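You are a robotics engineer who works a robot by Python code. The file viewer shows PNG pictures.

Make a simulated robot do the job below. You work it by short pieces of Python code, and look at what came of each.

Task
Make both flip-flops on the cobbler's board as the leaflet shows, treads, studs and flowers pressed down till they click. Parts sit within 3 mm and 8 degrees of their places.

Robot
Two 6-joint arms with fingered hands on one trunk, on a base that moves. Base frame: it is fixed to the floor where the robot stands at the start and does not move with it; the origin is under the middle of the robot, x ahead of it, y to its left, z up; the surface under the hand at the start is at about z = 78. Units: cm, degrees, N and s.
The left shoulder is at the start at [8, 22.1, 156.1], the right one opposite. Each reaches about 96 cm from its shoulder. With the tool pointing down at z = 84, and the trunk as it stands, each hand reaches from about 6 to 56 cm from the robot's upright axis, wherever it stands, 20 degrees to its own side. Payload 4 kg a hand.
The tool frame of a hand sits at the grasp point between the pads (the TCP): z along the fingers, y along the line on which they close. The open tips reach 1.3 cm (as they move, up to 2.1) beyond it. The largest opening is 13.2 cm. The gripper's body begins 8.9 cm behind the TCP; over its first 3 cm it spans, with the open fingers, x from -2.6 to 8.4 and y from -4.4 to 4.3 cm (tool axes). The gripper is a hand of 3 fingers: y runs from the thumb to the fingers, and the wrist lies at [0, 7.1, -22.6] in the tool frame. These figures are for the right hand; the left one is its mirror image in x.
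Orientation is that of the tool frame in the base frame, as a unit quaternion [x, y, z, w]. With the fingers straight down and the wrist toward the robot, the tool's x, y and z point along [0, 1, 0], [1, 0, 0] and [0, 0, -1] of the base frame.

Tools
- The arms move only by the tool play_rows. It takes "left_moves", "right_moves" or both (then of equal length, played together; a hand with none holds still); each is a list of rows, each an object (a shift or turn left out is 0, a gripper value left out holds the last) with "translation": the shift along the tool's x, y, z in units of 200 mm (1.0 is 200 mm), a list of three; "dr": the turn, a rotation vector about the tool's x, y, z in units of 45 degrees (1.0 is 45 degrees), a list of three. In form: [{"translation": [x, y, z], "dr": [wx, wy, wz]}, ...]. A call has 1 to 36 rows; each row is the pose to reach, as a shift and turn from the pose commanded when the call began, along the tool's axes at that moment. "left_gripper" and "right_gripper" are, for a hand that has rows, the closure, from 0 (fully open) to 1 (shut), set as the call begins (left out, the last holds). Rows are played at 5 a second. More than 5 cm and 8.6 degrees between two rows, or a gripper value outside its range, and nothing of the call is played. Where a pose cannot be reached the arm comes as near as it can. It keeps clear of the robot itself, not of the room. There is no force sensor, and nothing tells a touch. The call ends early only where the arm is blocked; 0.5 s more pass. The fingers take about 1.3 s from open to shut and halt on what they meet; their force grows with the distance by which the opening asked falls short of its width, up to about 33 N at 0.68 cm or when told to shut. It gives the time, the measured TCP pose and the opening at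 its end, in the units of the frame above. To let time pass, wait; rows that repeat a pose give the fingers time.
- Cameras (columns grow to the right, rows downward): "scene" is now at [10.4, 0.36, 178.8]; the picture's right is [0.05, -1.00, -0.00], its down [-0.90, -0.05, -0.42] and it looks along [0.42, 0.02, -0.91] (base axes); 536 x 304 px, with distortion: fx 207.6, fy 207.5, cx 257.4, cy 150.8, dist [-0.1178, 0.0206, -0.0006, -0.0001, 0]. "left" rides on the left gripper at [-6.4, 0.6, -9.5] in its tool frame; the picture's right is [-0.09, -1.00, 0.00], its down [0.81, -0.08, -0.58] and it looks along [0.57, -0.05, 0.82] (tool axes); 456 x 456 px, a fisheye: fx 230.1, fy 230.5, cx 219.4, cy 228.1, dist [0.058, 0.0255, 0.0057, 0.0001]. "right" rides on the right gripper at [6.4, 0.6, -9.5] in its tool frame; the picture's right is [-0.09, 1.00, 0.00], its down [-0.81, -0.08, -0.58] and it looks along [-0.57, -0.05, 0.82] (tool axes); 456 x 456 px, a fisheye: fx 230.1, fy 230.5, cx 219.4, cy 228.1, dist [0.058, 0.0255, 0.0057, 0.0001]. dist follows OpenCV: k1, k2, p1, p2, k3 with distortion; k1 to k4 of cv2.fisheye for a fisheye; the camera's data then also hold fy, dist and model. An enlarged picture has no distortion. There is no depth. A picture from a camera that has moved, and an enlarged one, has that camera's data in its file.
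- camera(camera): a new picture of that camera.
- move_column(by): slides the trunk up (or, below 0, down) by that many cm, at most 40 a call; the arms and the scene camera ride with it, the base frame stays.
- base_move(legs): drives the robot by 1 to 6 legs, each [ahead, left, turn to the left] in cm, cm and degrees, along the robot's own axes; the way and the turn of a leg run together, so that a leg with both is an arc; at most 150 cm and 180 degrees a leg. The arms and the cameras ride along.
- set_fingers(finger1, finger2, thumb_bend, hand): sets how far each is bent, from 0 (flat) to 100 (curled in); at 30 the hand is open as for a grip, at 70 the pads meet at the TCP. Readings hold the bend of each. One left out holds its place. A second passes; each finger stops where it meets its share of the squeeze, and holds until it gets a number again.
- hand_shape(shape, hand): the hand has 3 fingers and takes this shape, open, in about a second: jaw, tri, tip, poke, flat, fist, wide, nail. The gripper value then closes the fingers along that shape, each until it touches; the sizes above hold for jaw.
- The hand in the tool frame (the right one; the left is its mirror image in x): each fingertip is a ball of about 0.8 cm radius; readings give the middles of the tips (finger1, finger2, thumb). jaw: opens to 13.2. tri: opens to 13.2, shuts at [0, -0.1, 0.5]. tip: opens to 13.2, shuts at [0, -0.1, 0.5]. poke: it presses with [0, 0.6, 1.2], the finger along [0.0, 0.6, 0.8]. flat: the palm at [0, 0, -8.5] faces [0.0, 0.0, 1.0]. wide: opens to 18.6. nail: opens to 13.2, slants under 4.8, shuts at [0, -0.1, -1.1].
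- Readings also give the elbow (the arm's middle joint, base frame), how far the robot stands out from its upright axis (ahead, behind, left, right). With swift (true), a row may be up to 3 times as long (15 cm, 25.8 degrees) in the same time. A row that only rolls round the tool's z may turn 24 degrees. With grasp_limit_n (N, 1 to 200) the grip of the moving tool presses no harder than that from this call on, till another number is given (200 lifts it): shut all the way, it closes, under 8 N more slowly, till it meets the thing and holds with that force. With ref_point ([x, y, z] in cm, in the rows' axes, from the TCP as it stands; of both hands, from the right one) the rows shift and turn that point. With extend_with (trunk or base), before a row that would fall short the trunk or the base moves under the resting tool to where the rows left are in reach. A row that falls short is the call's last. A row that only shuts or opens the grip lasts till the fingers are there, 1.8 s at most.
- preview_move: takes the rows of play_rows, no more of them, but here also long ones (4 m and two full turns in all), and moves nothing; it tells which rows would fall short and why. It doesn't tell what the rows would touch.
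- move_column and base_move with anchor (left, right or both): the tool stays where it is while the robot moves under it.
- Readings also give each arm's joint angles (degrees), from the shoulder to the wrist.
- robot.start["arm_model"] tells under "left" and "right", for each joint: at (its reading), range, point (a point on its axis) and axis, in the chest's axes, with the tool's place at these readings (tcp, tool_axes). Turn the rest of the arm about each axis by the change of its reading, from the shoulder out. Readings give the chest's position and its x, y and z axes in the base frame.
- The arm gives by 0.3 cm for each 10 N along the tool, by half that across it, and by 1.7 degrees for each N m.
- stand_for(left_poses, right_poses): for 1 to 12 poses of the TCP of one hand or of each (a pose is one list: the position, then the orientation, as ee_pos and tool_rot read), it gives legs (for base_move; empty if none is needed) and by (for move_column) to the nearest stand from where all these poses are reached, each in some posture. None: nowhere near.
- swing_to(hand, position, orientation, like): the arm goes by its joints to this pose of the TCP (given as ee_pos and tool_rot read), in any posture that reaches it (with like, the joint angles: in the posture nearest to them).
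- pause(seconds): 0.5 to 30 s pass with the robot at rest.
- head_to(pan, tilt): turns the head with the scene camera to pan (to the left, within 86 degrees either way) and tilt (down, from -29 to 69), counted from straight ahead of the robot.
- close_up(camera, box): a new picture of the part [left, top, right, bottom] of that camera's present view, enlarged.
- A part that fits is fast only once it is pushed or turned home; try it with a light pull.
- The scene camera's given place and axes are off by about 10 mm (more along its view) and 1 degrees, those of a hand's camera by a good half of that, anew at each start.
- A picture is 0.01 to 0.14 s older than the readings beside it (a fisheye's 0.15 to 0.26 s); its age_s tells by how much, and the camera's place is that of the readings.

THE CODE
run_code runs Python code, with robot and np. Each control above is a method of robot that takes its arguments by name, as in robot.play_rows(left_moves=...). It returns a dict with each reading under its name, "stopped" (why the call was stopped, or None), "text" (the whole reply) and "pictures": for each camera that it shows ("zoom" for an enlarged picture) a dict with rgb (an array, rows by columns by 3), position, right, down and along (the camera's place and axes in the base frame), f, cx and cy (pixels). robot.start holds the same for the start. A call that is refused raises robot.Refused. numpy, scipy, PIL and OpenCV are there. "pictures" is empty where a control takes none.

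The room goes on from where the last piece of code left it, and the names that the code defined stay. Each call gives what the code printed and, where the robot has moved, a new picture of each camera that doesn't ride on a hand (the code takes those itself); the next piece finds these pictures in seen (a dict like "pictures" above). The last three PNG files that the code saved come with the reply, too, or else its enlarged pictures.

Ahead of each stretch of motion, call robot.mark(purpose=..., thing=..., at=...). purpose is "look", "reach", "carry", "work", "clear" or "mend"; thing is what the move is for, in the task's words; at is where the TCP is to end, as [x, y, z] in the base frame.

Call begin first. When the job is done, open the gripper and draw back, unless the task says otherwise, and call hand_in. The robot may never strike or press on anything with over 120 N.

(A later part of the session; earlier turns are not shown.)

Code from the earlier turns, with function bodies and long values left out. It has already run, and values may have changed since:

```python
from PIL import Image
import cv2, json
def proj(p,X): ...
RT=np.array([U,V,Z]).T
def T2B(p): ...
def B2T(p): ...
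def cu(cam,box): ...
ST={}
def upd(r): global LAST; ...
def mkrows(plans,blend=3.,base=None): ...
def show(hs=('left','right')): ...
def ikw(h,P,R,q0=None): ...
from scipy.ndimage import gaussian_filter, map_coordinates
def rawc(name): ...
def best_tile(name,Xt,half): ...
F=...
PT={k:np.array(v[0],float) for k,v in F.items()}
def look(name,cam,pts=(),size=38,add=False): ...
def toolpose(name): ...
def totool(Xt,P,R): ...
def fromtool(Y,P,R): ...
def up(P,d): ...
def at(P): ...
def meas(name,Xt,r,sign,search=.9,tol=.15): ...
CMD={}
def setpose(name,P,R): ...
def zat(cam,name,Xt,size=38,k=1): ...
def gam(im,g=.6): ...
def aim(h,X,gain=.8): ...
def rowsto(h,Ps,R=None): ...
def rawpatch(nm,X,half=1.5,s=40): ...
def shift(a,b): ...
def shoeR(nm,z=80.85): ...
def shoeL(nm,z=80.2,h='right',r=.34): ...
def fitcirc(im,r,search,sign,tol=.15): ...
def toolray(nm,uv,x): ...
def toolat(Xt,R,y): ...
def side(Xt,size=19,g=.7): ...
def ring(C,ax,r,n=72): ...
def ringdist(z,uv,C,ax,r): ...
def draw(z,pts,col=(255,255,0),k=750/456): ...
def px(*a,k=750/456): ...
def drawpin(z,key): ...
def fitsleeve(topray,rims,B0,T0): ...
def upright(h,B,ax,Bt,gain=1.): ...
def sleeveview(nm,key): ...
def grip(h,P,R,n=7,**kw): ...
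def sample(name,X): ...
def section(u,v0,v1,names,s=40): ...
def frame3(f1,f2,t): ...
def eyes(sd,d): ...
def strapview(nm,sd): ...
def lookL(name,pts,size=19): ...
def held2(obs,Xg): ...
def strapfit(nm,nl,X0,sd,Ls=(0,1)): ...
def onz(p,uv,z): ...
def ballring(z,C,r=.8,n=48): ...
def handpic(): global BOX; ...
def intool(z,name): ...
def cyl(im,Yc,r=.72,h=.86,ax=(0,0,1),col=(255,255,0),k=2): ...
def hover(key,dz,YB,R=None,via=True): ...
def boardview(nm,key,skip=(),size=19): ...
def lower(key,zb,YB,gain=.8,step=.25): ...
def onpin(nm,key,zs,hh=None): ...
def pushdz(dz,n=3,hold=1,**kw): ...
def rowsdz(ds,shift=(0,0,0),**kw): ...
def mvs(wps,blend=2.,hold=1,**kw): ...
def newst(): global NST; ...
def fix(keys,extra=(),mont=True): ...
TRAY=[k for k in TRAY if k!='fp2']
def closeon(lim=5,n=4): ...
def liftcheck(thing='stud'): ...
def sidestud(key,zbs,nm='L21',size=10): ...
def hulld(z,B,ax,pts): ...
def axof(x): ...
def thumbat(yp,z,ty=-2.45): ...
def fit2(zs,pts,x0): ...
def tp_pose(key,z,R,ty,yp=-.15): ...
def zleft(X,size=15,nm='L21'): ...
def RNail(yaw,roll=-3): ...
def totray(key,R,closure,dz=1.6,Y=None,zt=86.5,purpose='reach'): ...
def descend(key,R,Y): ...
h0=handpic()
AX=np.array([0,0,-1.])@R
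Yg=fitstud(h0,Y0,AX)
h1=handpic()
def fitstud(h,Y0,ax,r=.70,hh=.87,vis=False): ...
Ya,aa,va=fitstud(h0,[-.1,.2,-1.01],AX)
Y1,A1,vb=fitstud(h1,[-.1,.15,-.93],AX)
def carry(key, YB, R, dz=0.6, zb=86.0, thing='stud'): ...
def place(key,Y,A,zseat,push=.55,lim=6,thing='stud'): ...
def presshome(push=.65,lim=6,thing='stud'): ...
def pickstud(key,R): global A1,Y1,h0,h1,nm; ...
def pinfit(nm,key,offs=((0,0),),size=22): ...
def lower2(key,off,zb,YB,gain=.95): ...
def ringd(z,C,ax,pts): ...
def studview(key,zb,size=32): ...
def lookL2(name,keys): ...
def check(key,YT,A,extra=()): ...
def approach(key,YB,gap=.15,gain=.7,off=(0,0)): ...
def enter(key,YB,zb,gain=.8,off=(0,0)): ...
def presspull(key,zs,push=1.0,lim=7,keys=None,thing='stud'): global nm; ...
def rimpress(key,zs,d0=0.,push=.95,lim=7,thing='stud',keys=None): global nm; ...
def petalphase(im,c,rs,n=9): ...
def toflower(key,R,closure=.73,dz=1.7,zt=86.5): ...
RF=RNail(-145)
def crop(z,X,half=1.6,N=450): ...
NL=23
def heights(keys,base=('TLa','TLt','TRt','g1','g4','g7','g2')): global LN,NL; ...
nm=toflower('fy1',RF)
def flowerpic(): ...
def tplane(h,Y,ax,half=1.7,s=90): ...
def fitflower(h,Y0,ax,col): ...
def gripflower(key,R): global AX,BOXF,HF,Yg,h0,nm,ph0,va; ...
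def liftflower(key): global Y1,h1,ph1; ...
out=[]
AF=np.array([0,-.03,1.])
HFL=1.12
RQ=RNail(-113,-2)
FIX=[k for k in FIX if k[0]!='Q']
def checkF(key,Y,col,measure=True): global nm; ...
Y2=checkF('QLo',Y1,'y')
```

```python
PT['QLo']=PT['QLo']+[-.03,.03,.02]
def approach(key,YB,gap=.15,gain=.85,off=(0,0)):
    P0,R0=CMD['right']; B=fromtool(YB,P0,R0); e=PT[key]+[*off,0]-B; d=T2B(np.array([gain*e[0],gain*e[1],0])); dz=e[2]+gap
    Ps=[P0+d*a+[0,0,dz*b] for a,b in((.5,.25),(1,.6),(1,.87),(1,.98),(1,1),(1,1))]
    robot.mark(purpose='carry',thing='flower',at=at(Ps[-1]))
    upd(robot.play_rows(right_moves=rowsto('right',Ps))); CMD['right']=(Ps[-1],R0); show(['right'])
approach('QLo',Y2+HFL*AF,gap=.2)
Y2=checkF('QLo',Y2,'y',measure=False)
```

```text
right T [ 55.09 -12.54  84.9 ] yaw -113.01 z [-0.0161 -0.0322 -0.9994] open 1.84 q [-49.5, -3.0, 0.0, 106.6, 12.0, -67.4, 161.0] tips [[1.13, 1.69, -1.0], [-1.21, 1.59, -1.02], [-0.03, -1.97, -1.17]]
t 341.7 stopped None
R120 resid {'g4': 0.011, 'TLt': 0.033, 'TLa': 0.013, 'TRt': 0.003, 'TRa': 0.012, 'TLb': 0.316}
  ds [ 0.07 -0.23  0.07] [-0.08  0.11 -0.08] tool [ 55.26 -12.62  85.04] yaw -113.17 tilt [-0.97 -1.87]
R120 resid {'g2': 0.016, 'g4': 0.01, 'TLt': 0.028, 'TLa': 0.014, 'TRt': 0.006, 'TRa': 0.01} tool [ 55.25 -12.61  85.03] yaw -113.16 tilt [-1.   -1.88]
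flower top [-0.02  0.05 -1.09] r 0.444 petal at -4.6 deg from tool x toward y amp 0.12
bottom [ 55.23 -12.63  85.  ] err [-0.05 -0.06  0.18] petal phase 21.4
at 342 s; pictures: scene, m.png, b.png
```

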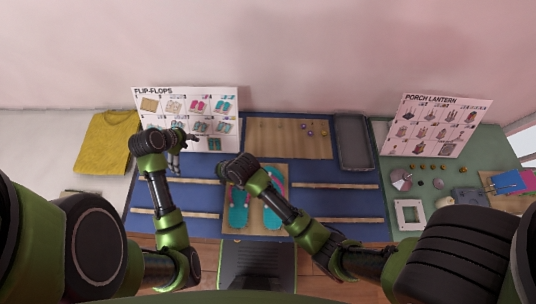

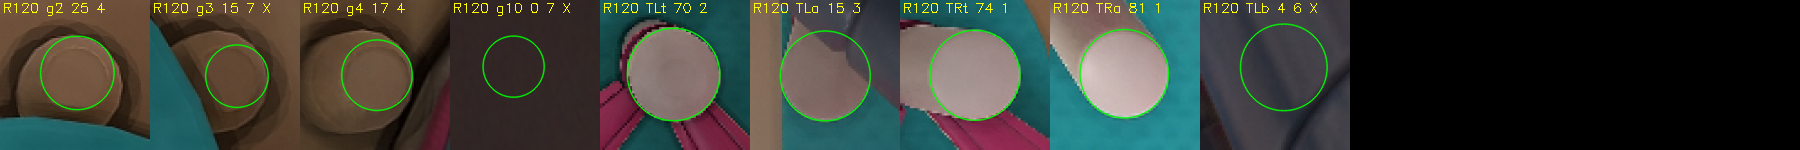

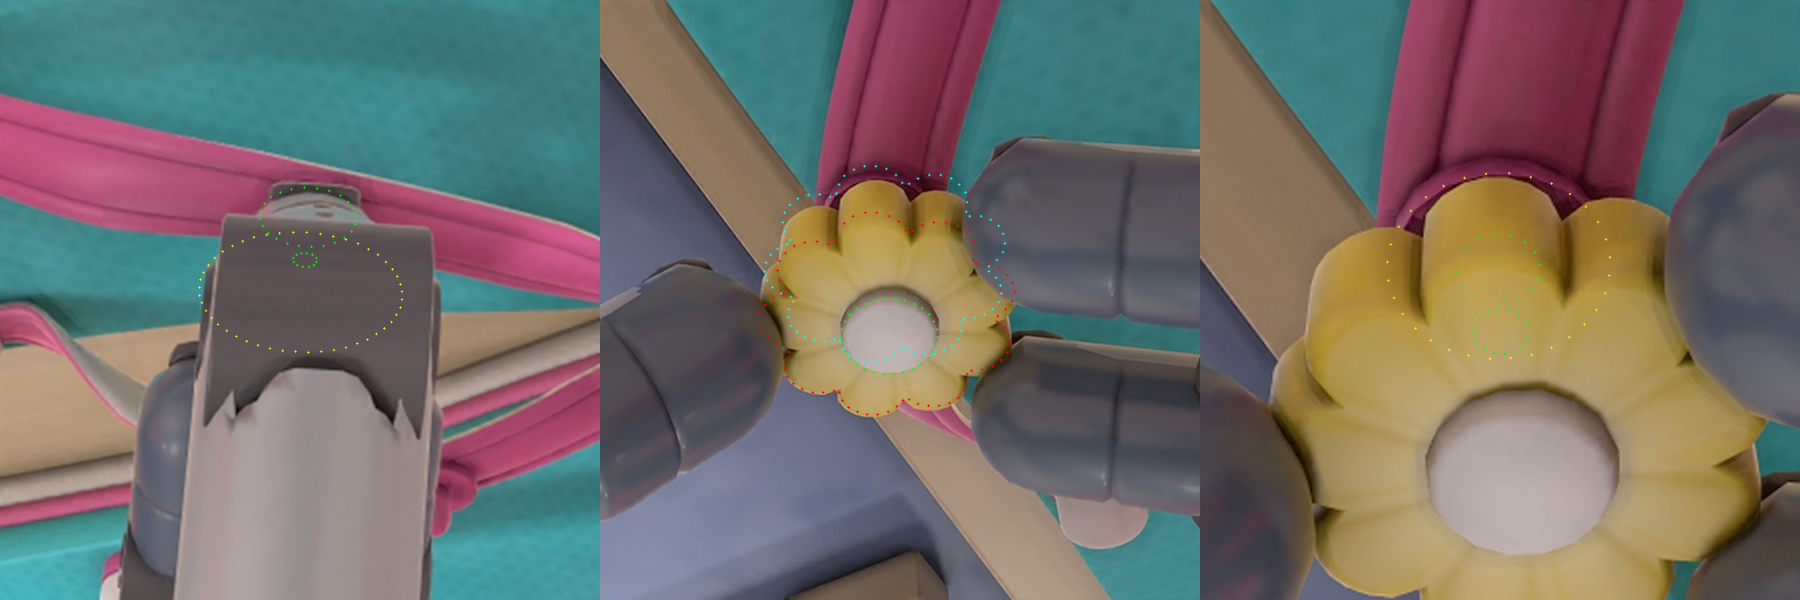

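```python
enter('QLo',Y2+HFL*AF,84.36,gain=.9)
nm=fix(FIX,mont=False); h=flowerpic(); Y3,ph,v=fitflower(h,Y2,AF,'y'); print((fromtool(Y3+HFL*AF,*CMD['right'])-PT['QLo']).round(2)); Image.fromarray(v).save('a.png')
```

```text
right T [ 55.23 -12.59  84.28] yaw -113.12 z [-0.0161 -0.0322 -0.9994] open 1.84 q [-49.4, -3.1, 0.0, 105.6, 12.1, -66.4, 160.6] tips [[1.13, 1.69, -1.0], [-1.21, 1.59, -1.02], [-0.03, -1.97, -1.17]]
t 343.2 stopped None
R121 resid {'g2': 0.022, 'TLt': 0.044, 'TLa': 0.012, 'TRa': 0.008}
  ds [ 0.09 -0.    0.  ] [-0.11  0.03 -0.03] tool [ 55.3  -12.63  84.34] yaw -113.12 tilt [-0.97 -1.86]
R121 resid {'g2': 0.021, 'g4': 0.006, 'TLt': 0.038, 'TLa': 0.011, 'TRa': 0.006} tool [ 55.31 -12.63  84.34] yaw -113.12 tilt [-0.98 -1.86]
flower top [-0.01  0.05 -1.09] r 0.445 petal at -4.2 deg from tool x toward y amp 0.15
[ 0.01 -0.08 -0.52]
at 343 s; pictures: scene, a.png
```

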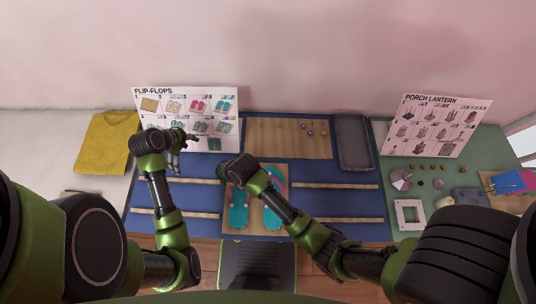

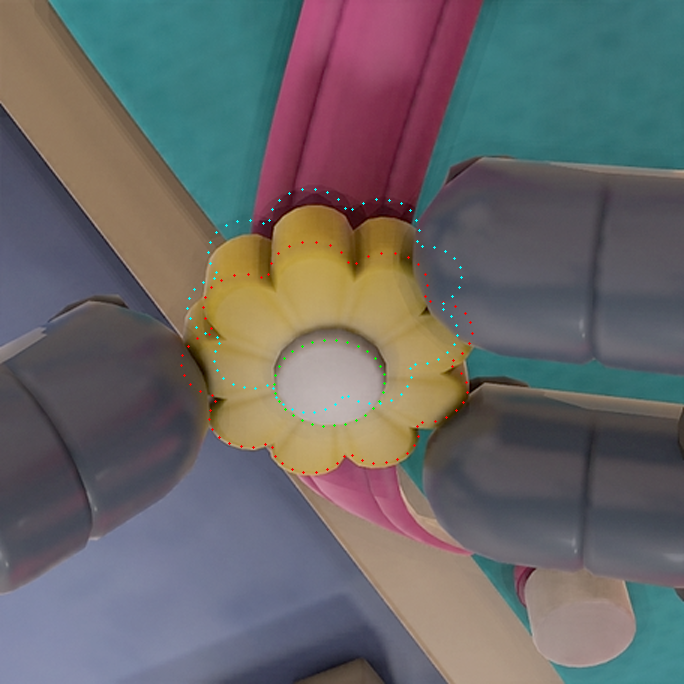

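```python
import inspect
P0,R0=CMD['right']
TH=[0,-3.3,-.05]
PT['ZLo']=np.array([55.28,-12.6,85.42]); F['ZLo']=(None,.46,-1)
for roll in (-2,2,5):
    R=RNail(-113,roll); Pp=toolat(PT['ZLo'],R,TH)
    print(roll,[fromtool(np.array(y),Pp,R).round(2) for y in ([1.2,3.3,-.05],[-1.2,3.3,-.05])])
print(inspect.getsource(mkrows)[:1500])
```

```text
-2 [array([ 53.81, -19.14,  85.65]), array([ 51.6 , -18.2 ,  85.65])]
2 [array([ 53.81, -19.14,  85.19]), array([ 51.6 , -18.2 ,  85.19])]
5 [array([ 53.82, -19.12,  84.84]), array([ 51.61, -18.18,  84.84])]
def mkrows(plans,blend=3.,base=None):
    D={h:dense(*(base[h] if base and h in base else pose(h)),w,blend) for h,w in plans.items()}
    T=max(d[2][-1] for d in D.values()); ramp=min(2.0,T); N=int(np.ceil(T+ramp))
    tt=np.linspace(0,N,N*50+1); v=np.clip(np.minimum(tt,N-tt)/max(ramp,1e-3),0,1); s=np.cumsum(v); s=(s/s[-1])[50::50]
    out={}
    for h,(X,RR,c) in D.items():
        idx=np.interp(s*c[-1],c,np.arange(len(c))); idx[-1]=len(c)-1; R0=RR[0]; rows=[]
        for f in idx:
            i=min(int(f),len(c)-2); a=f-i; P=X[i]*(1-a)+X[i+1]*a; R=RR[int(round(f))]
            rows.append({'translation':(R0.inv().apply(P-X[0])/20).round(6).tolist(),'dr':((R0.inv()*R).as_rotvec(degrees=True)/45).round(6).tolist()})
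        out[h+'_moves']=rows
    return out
at 343 s; pictures: none, as the robot has not moved
```

```python
P0,R0=CMD['right']
robot.mark(purpose='clear',thing='flower',at=at(up(P0,2.)))
rowsdz([0,0,0.05],right_gripper=.7,grasp_limit_n=200)
R=RNail(-113,-3); Pp=toolat(PT['ZLo'],R,TH)
robot.mark(purpose='reach',thing='flower',at=at(up(Pp,1.0)))
mvs([(up(P0,2.3),R0,1.5),(up(Pp,1.4),R,2.),(up(Pp,1.0),R,.4)],blend=1.,right_gripper=.62)
nm=fix(FIX,extra=['ZLo','QLi'])
m=meas(nm,PT['ZLo'],.46,-1,search=.3,tol=.05); print(m and ((m['X']-PT['ZLo']).round(2),m['ok'],m['r']))
heights(['ZLo'])
zl=zleft(up(PT['ZLo'],0),size=22,nm=LN); zr_=zat('right',nm,PT['ZLo'],size=50)
Image.fromarray(np.hstack([cv2.resize(gam(x['rgb'],.75),(700,700),interpolation=cv2.INTER_AREA) for x in(zl,zr_)])).save('b.png')
```

```text
right T [ 55.23 -12.58  84.31] yaw -113.12 z [-0.0161 -0.0322 -0.9994] open 3.9 q [-49.4, -3.0, 0.0, 105.7, 12.1, -66.5, 160.6] tips [[1.21, 2.78, -1.04], [-1.17, 2.79, -1.11], [0.02, -2.95, -1.22]]
t 345.0 stopped None
8 rows
right T [ 53.98 -15.68  86.48] yaw -113.13 z [-0.0222 -0.0513 -0.9984] open 5.05 q [-48.0, -6.7, 0.0, 113.3, 12.1, -71.6, 160.3] tips [[1.21, 3.31, -0.96], [-1.17, 3.25, -0.95], [-0.05, -3.36, -1.02]]
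t 346.8 stopped None
R122 resid {'g2': 0.048, 'g3': 0.02, 'g4': 0.014, 'TLt': 0.005, 'TLa': 0.01, 'TRt': 0.026, 'TRb': 0.017, 'TRa': 0.029, 'TLb': 0.107}
  ds [0.03 0.07 0.15] [-0.07  0.02 -0.08] tool [ 53.96 -15.61  86.66] yaw -113.17 tilt [-1.23 -2.91]
R122 resid {'g2': 0.052, 'g3': 0.019, 'g4': 0.013, 'TLt': 0.002, 'TLa': 0.009, 'TRt': 0.028, 'TRb': 0.023, 'TRa': 0.021} tool [ 53.96 -15.6   86.66] yaw -113.18 tilt [-1.21 -2.93]
(array([ 0.09, -0.02,  0.  ]), np.True_, np.float64(0.46262669427845876))
L25 resid {'TLa': 0.06, 'TLt': 0.002, 'TRt': 0.013, 'g1': 0.005, 'g4': 0.008, 'g7': 0.007, 'g2': 0.022} tool [63.01  5.1  92.1 ] yaw 157.91 tilt [-0.07  0.22]
ZLo top z 85.43 lateral 0.09 True
at 347 s; pictures: scene, m.png, h.png, b.png
```

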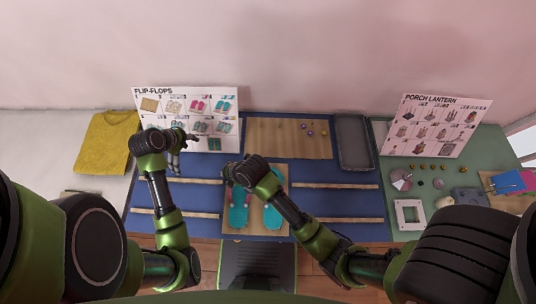

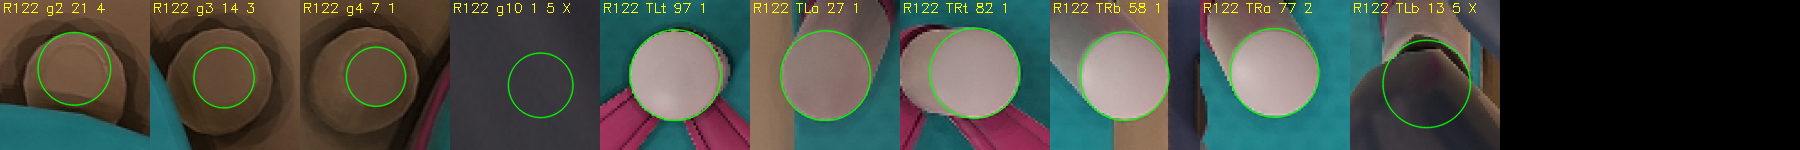

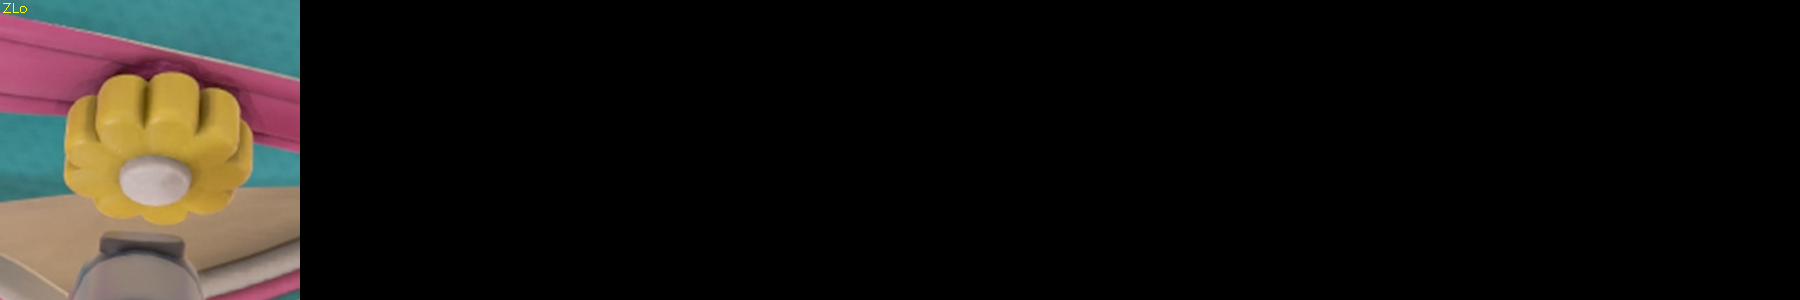

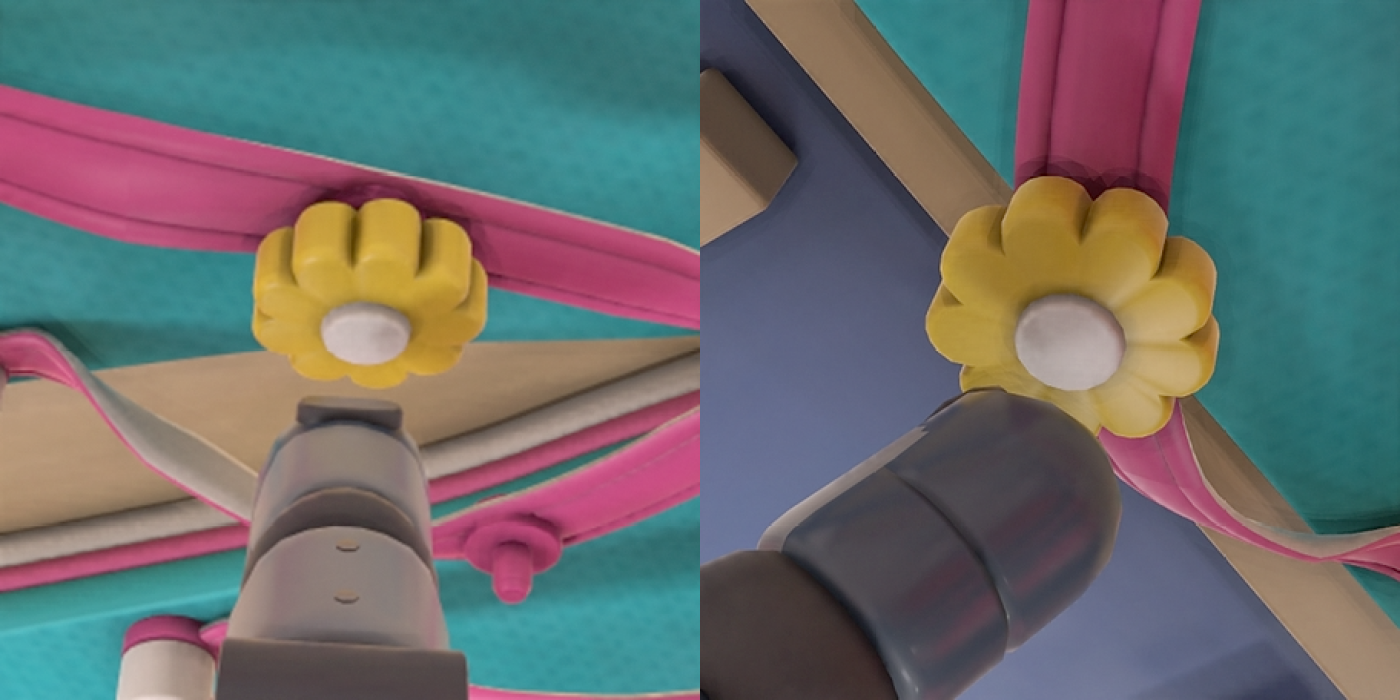

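```python
PT['ZLo']=np.array([55.35,-12.61,85.43])
def pressF(key,over=.8,upz=1.0):
    P0,R0=CMD['right']; T=fromtool(np.array(TH),P0,R0); e=PT[key]-T; print('nail',T.round(2),'to go',e.round(2))
    d=T2B(np.array([e[0],e[1],0])); g=e[2]
    Ps=[P0+d*a+[0,0,b] for a,b in((.6,g*.35),(1,g*.75),(1,g),(1,g-over*.35),(1,g-over*.7),(1,g-over),(1,g-over),(1,g-over))]
    robot.mark(purpose='work',thing='flower',at=at(P0+d+[0,0,g]))
    upd(robot.play_rows(right_moves=rowsto('right',Ps))); CMD['right']=(Ps[-1],R0); show(['right'])
    print('commanded',B2T(Ps[-1]).round(2))
pressF('ZLo',.8)
heights(['TLa','TLb','TLt'][:1])
zl=zleft(up(PT['ZLo'],0),size=22,nm=LN); Image.fromarray(cv2.resize(gam(zl['rgb'],.75),(700,700),interpolation=cv2.INTER_AREA)).save('b.png')
```

```text
nail [ 55.26 -12.57  86.53] to go [ 0.09 -0.04 -1.1 ]
right T [ 54.18 -15.44  85.19] yaw -113.13 z [-0.0098 -0.0328 -0.9994] open 4.96 q [-47.7, -7.2, 0.0, 111.3, 12.8, -68.1, 159.3] tips [[1.21, 3.31, -0.96], [-1.17, 3.25, -0.95], [-0.02, -3.4, -1.1]]
t 348.7 stopped None
commanded [ 54.05 -15.64  84.76]
L26 resid {'TLa': 0.045, 'TLt': 0.007, 'TRt': 0.016, 'g1': 0.006, 'g4': 0.004, 'g7': 0.002, 'g2': 0.027} tool [62.97  5.05 92.07] yaw 157.90 tilt [-0.07  0.2 ]
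TLa top z 82.09 lateral 0.06 True
at 349 s; pictures: scene, h.png, b.png
```

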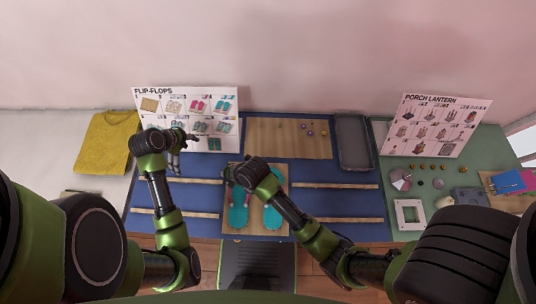

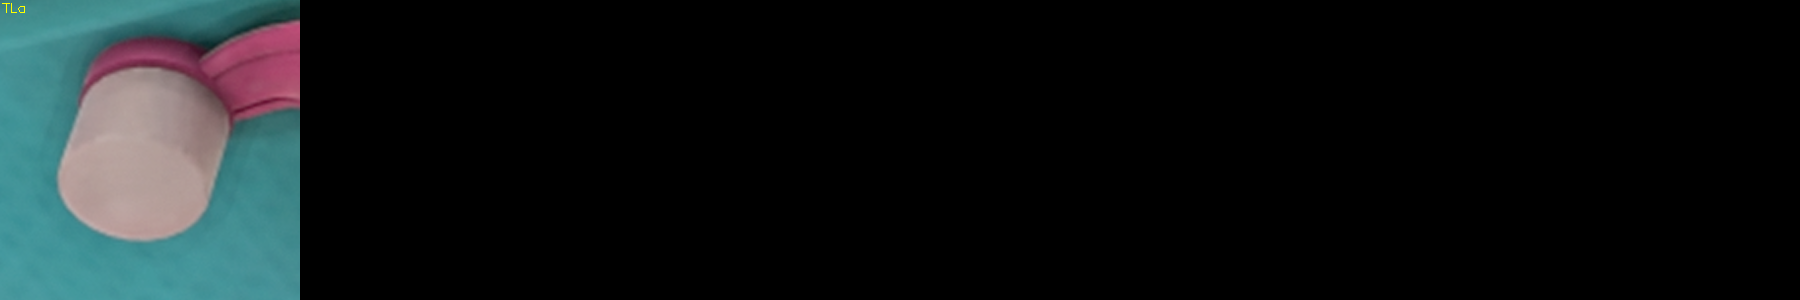

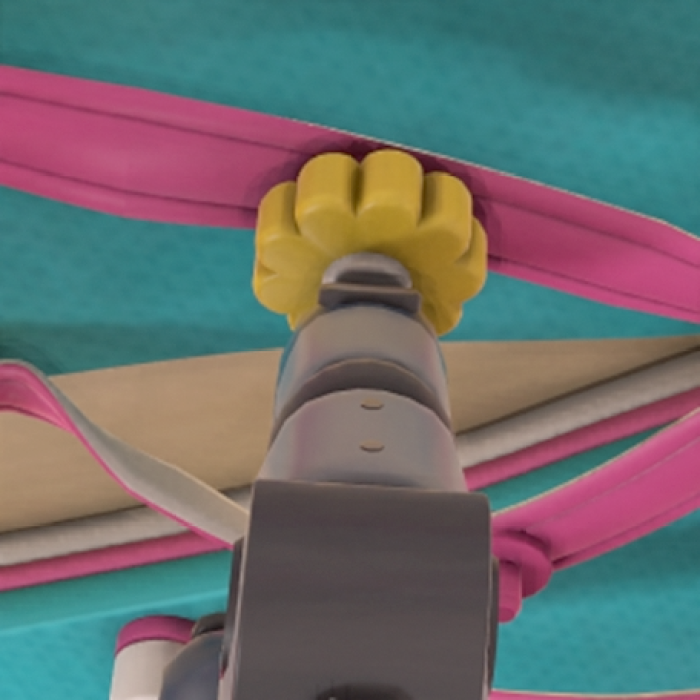

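```python
robot.mark(purpose='clear',thing='flower',at=at(up(CMD['right'][0],2.2)))
rowsdz([.4,1.0,1.7,2.1,2.2])
heights(['ZLo','TLa','TLb','TLt'])
zl=zleft(up(PT['ZLo'],0),size=22,nm=LN); Image.fromarray(cv2.resize(gam(zl['rgb'],.75),(700,700),interpolation=cv2.INTER_AREA)).save('b.png')
```

```text
right T [ 54.03 -15.59  86.7 ] yaw -113.13 z [-0.0214 -0.0495 -0.9985] open 5.02 q [-47.9, -6.5, 0.0, 113.5, 12.1, -72.1, 160.3] tips [[1.21, 3.31, -0.96], [-1.17, 3.25, -0.95], [0.03, -3.46, -0.95]]
t 350.0 stopped None
L27 resid {'TLa': 0.073, 'TRt': 0.009, 'g1': 0.007, 'g4': 0.009, 'g7': 0.008, 'g2': 0.022} tool [63.01  5.1  92.1 ] yaw 157.90 tilt [-0.06  0.18]
ZLo top z 85.30 lateral 0.22 False
TLa top z 82.20 lateral 0.02 True
TLb top z 81.90 lateral 0.03 False
TLt top z 84.72 lateral 0.01 True
at 350 s; pictures: scene, h.png, b.png
```

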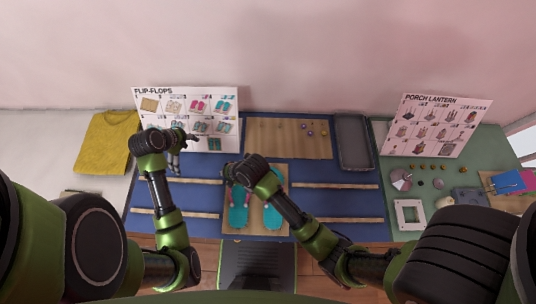

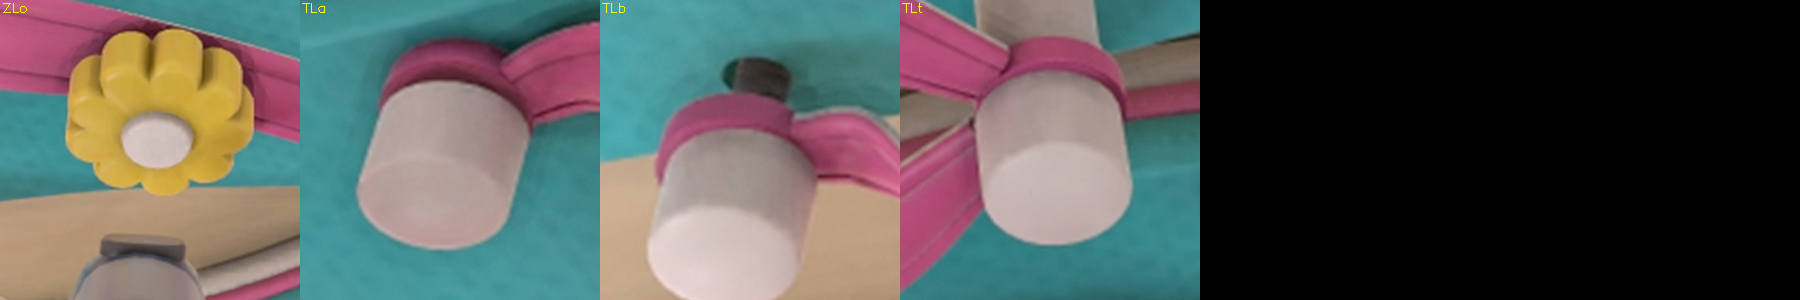

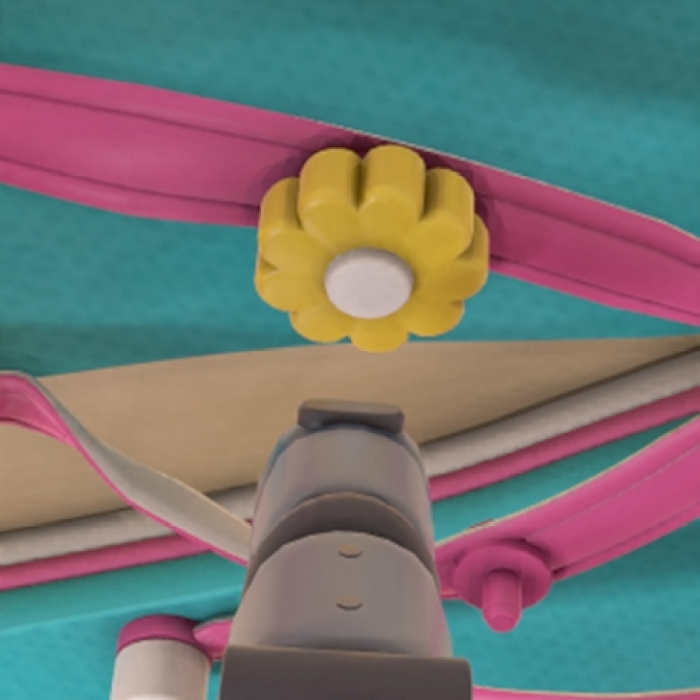

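```python
nm=fix(['g2','g3','g4','g5','TRt','TRb','TRa'],extra=['ZLo','QLi','TLa','TLb','TLt'],mont=False)
ims=[]
for k in ['TLa','TLb','TLt','ZLo']:
    z=zleft(up(PT[k],-.6),size=17,nm=LN); draw(z,ring(PT[k],[0,0,1],.7 if k[0]=='T' else .46,24),(0,255,0)); ims.append(cv2.resize(z['big'],(480,480),interpolation=cv2.INTER_AREA))
im2=[]
for k in ['TLa','TLb','TLt','ZLo']:
    z=zat('right',nm,up(PT[k],-.6),size=32); draw(z,ring(PT[k],[0,0,1],.7 if k[0]=='T' else .46,24),(0,255,0)); im2.append(cv2.resize(z['big'],(480,480),interpolation=cv2.INTER_AREA))
Image.fromarray(np.vstack([np.hstack(ims),np.hstack(im2)])).save('a.png')
z=zleft(np.array([53,-16,82.5]),size=110,nm=LN); Image.fromarray(cv2.resize(gam(z['rgb'],.75),(1000,1000),interpolation=cv2.INTER_CUBIC)).save('b.png')
```

```text
R123 resid {'g3': 0.02, 'g4': 0.005, 'TRt': 0.024, 'TRb': 0.019, 'TRa': 0.011}
  ds [ 0.07  0.03 -0.08] [ 0.09 -0.15  0.03] tool [ 54.04 -15.62  86.69] yaw -113.15 tilt [-1.09 -2.82]
R123 resid {'g3': 0.021, 'g4': 0.007, 'TRt': 0.027, 'TRb': 0.015, 'TRa': 0.015} tool [ 54.04 -15.62  86.68] yaw -113.15 tilt [-1.07 -2.83]
at 350 s; pictures: a.png, b.png
```

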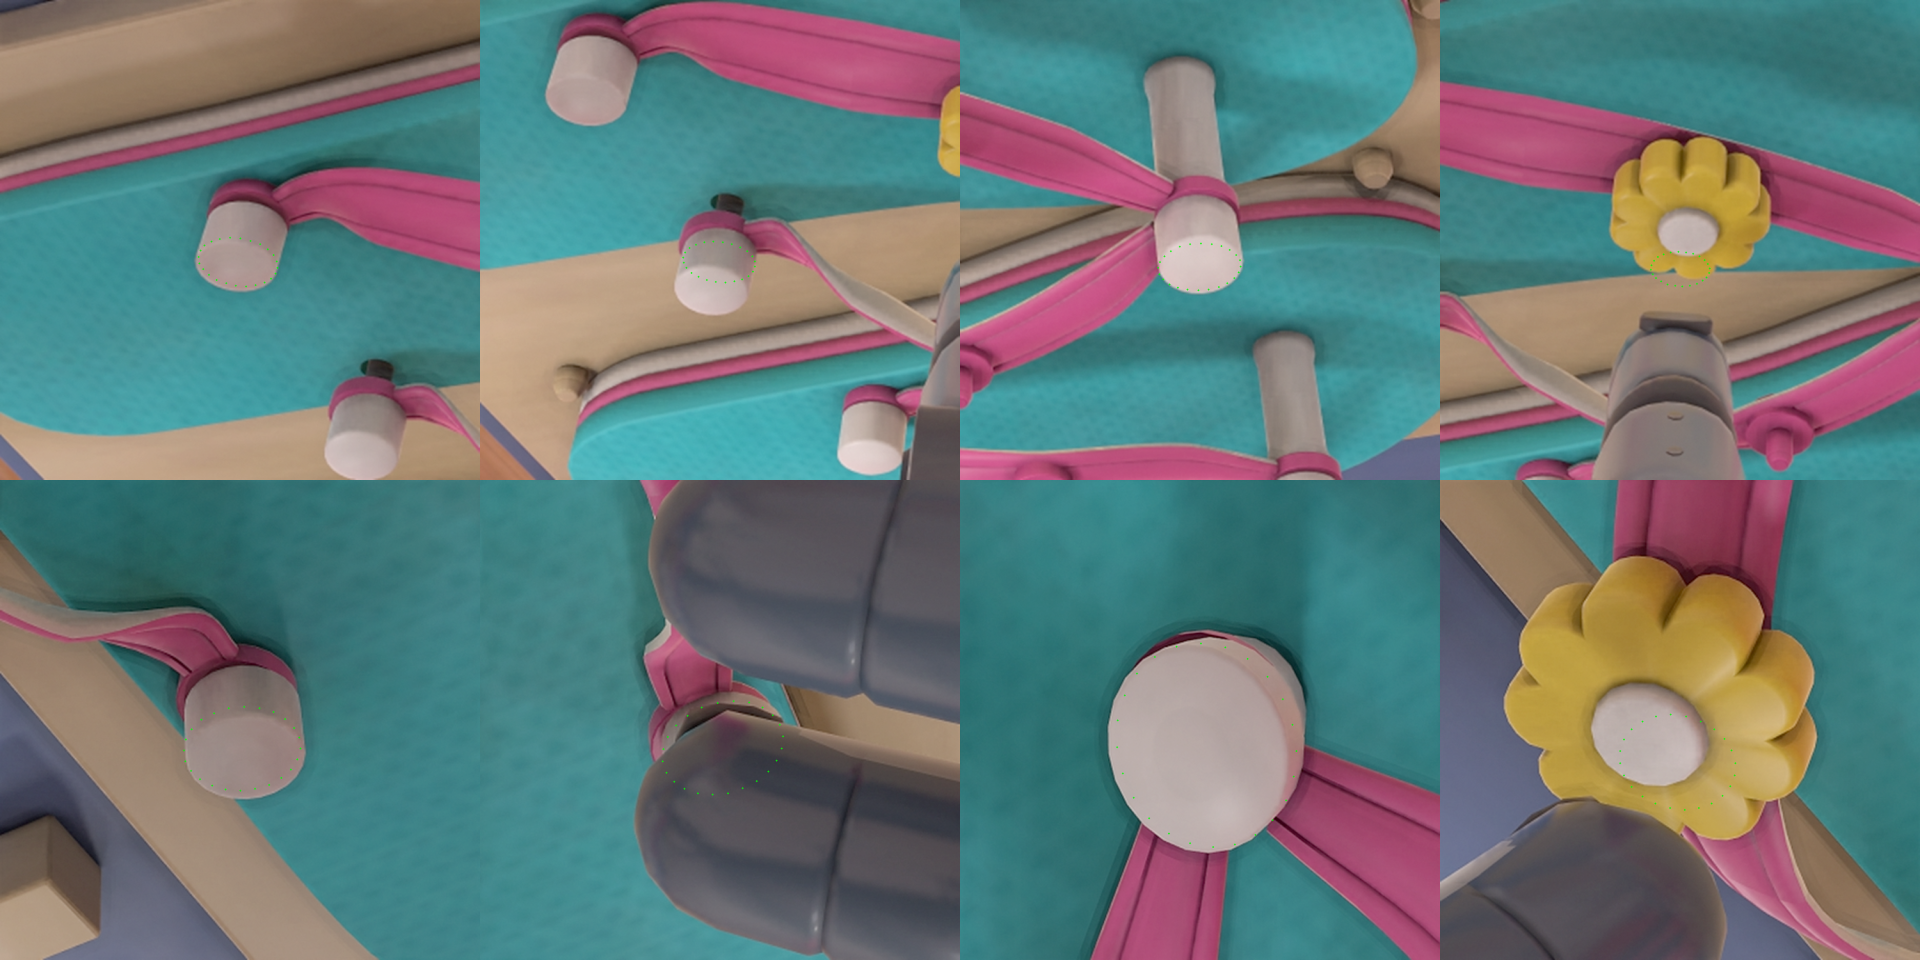

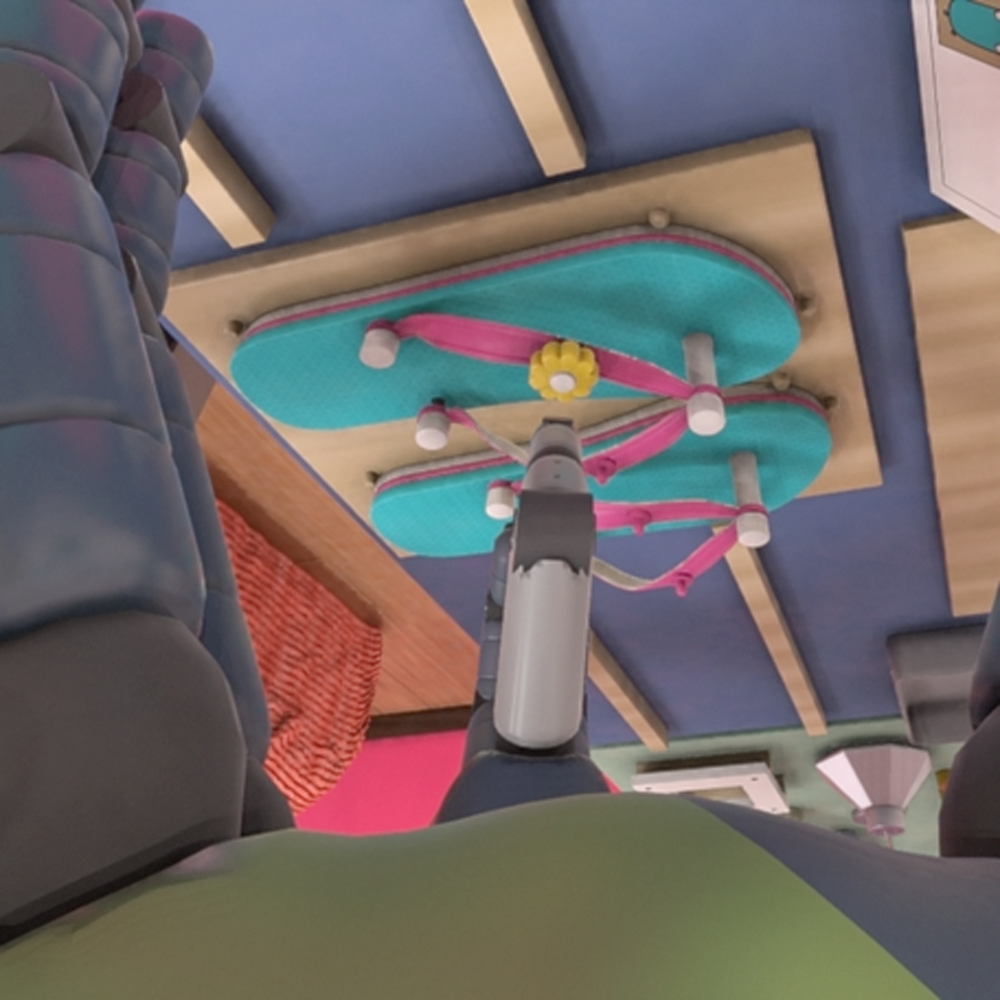

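```python
P0,R0=CMD['right']; R=RNail(-113,-3)
Pp=toolat(np.array([47.33,-17.72,82.85]),R,TH)
robot.mark(purpose='mend',thing='stud',at=at(up(Pp,1.2)))
mvs([(np.array([Pp[0],Pp[1],P0[2]+.2]),R,3.),(up(Pp,1.55),R,1.5),(up(Pp,1.2),R,.3)],blend=1.5)
nm=fix(['g2','g3','g4','g5','g10','g9','g8','TRt','TRb','TRa'],extra=['ZLo','QLi','TLa','TLb','TLt'],mont=False)
heights([],base=('TRt','g1','g4','g7','g2')) if False else None
NL+=1; LN='L%d'%NL; ST[LN]=dict(cam='left',raw=robot.camera(camera='left')['pictures']['left'],tiles=[]); keep=CMD['left']; setpose(LN,*toolpose('L27')); CMD['left']=keep
X=np.array([47.33,-17.72,82.85])
z1=zleft(up(X,-.6),size=12,nm=LN); z2=zat('right',nm,up(X,-.6),size=28)
for z in(z1,z2):
    draw(z,ring(X,[0,0,1],.7,24),(0,255,0)); draw(z,ring(PT['NLb']*[1,1,0]+[0,0,80.87],[0,0,1],.25,12),(255,255,0))
Image.fromarray(np.hstack([cv2.resize(x['big'],(800,800),interpolation=cv2.INTER_AREA) for x in(z1,z2)])).save('b.png')
print('nail',fromtool(np.array(TH),*CMD['right']).round(2))
```

```text
10 rows
right T [ 45.98 -20.84  84.39] yaw -113.13 z [-0.0214 -0.0495 -0.9985] open 5.02 q [-53.3, -21.3, 0.0, 121.9, 9.3, -64.7, 164.6] tips [[1.21, 3.31, -0.96], [-1.17, 3.25, -0.95], [0.03, -3.46, -0.95]]
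t 352.3 stopped None
R124 resid {'g9': 0.014, 'TRb': 0.025, 'TRa': 0.025}
  ds [0.03 0.   0.08] [ 0.01 -0.01  0.05] tool [ 46.12 -20.78  84.48] yaw -113.16 tilt [-1.17 -2.82]
R124 resid {'g9': 0.007, 'TRb': 0.014, 'TRa': 0.032} tool [ 46.13 -20.78  84.5 ] yaw -113.15 tilt [-1.14 -2.83]
nail [ 47.42 -17.74  84.38]
at 352 s; pictures: scene, b.png
```

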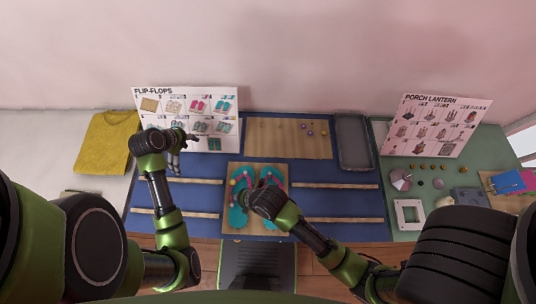

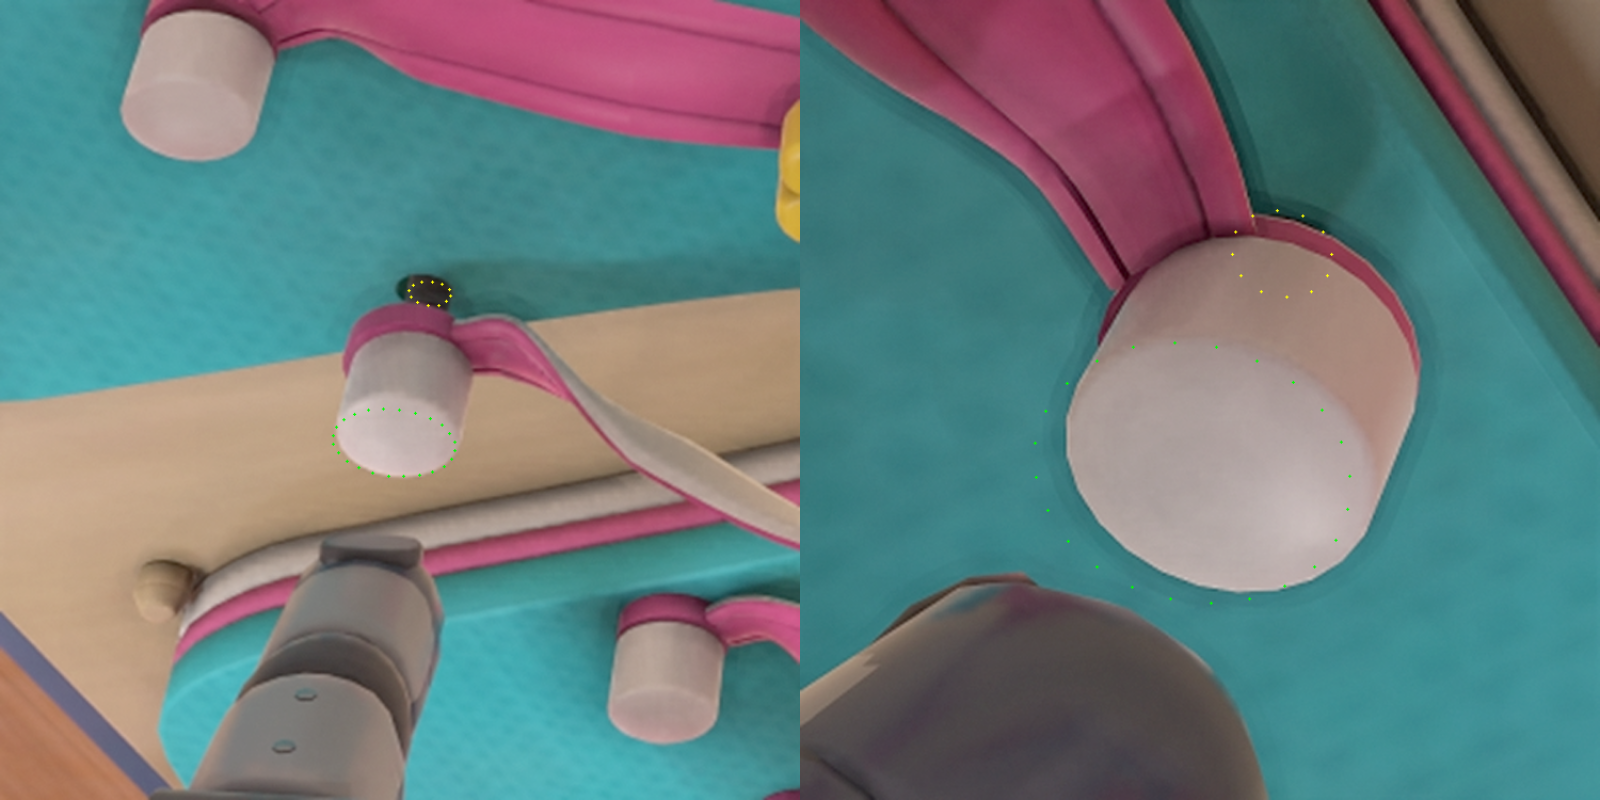

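```python
P0,R0=CMD['right']; T=fromtool(np.array(TH),P0,R0); tgt=np.array([47.33,-17.88,0]); d=T2B((tgt-T)*[1,1,0])
zs=[83.9,83.3,82.9,82.7,82.5,82.3,82.1,82.0,82.0]
Ps=[P0+d*min(1,(i+1)/2)+[0,0,z-T[2]] for i,z in enumerate(zs)]
robot.mark(purpose='mend',thing='stud',at=at(Ps[-1]))
upd(robot.play_rows(right_moves=rowsto('right',Ps))); CMD['right']=(Ps[-1],R0); show(['right']); print(B2T(Ps[-1]).round(2))
def leftshot(base=('TRt','g1','g4','g7','g2')):
    global NL,LN
    NL+=1; LN='L%d'%NL; ST[LN]=dict(cam='left',raw=robot.camera(camera='left')['pictures']['left'],tiles=[]); keep=CMD['left']; setpose(LN,*toolpose('L27')); CMD['left']=keep
leftshot()
ims=[]
for k in ['TLb','TLa','TLt','ZLo']:
    z=zleft(up(PT[k],-.6),size=13,nm=LN); draw(z,ring(PT[k],[0,0,1],.7 if k[0]=='T' else .46,24),(0,255,0)); ims.append(cv2.resize(z['big'],(480,480),interpolation=cv2.INTER_AREA))
Image.fromarray(np.hstack(ims)).save('b.png')
```

```text
right T [ 46.   -20.82  82.26] yaw -113.13 z [-0.0164 -0.043  -0.9989] open 4.94 q [-53.2, -21.9, 0.0, 118.7, 9.9, -60.5, 163.6] tips [[1.21, 3.31, -0.96], [-1.17, 3.25, -0.95], [-0.02, -3.39, -0.99]]
t 354.1 stopped None
[ 46.03 -20.91  82.13]
at 354 s; pictures: scene, b.png
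```

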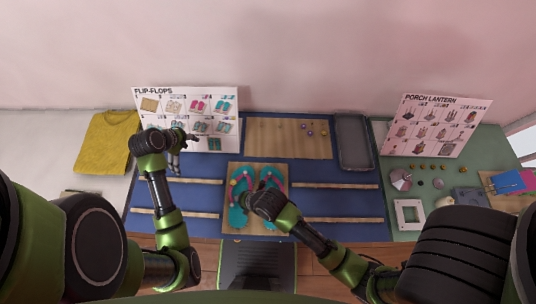

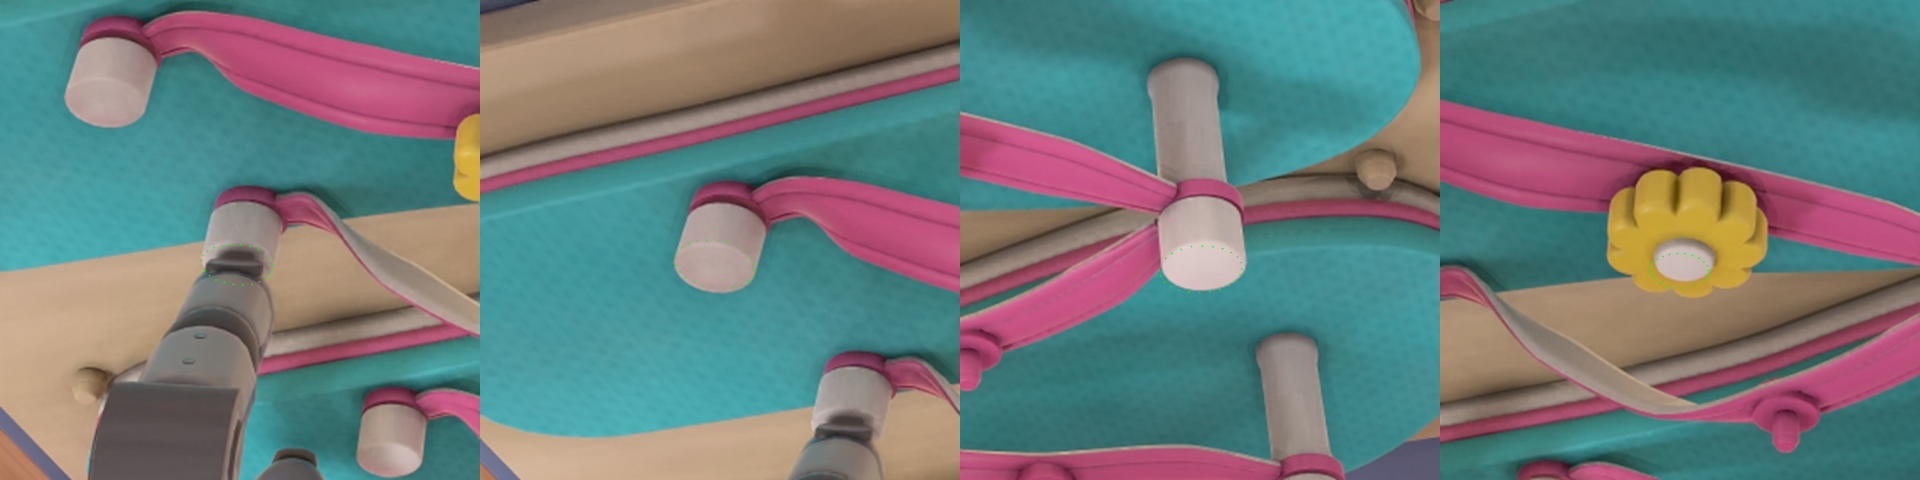

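```python
robot.mark(purpose='mend',thing='stud',at=at(CMD['right'][0]))
rowsdz([-.25,-.5,-.7,-.7,-.7],shift=(-.02,-.04,0))
P0,R0=CMD['right']; Pp=toolat(np.array([47.22,-12.4,82.2]),R0,TH)
robot.mark(purpose='mend',thing='stud',at=at(up(Pp,1.3)))
mvs([(up(P0,1.),R0,.7),(up(P0,2.6),R0,1.5),(up(Pp,1.8),R0,2.5),(up(Pp,1.3),R0,.3)],blend=.8)
nm=fix(['g7','g8','g9','g10','TRb','TRa'],extra=['ZLo','QLi','TLa','TLb','TLt'],mont=False)
heights(['ZLo','TLa','TLb','TLt'],base=('TRt','g1','g4','g7','g2'))
print('nail',fromtool(np.array(TH),*CMD['right']).round(2))
```

```text
right T [ 46.05 -20.77  82.28] yaw -113.36 z [-0.0033 -0.0226 -0.9997] open 4.94 q [-53.3, -22.4, 0.0, 118.7, 10.0, -58.8, 163.6] tips [[1.21, 3.31, -0.96], [-1.17, 3.25, -0.95], [0.03, -3.24, -1.05]]
t 355.7 stopped None
10 rows
right T [ 45.8  -15.38  83.46] yaw -113.02 z [-0.0196 -0.0503 -0.9985] open 5.03 q [-60.3, -14.6, 0.0, 115.3, 4.7, -64.1, 172.1] tips [[1.21, 3.31, -0.96], [-1.17, 3.25, -0.95], [-0.01, -3.45, -0.98]]
t 357.8 stopped None
R125 resid {'g10': 0.01, 'TRb': 0.006, 'TRa': 0.014}
  ds [ 0.04 -0.05  0.06] [-0.11 -0.06  0.11] tool [ 45.83 -15.56  83.6 ] yaw -113.10 tilt [-1.07 -2.95]
R125 resid {'g10': 0.006, 'TRb': 0.009, 'TRa': 0.016} tool [ 45.82 -15.56  83.59] yaw -113.06 tilt [-1.04 -2.98]
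L30 resid {'TRt': 0.015, 'g1': 0.007, 'g4': 0.008, 'g7': 0.002, 'g2': 0.023} tool [62.98  5.07 92.11] yaw 157.91 tilt [-0.06  0.19]
ZLo top z 85.31 lateral 0.03 True
TLa top z 82.20 lateral 0.02 True
TLb top z 82.08 lateral 0.01 True
TLt top z 84.63 lateral 0.02 True
nail [ 47.11 -12.52  83.46]
at 358 s; pictures: scene, h.png
```

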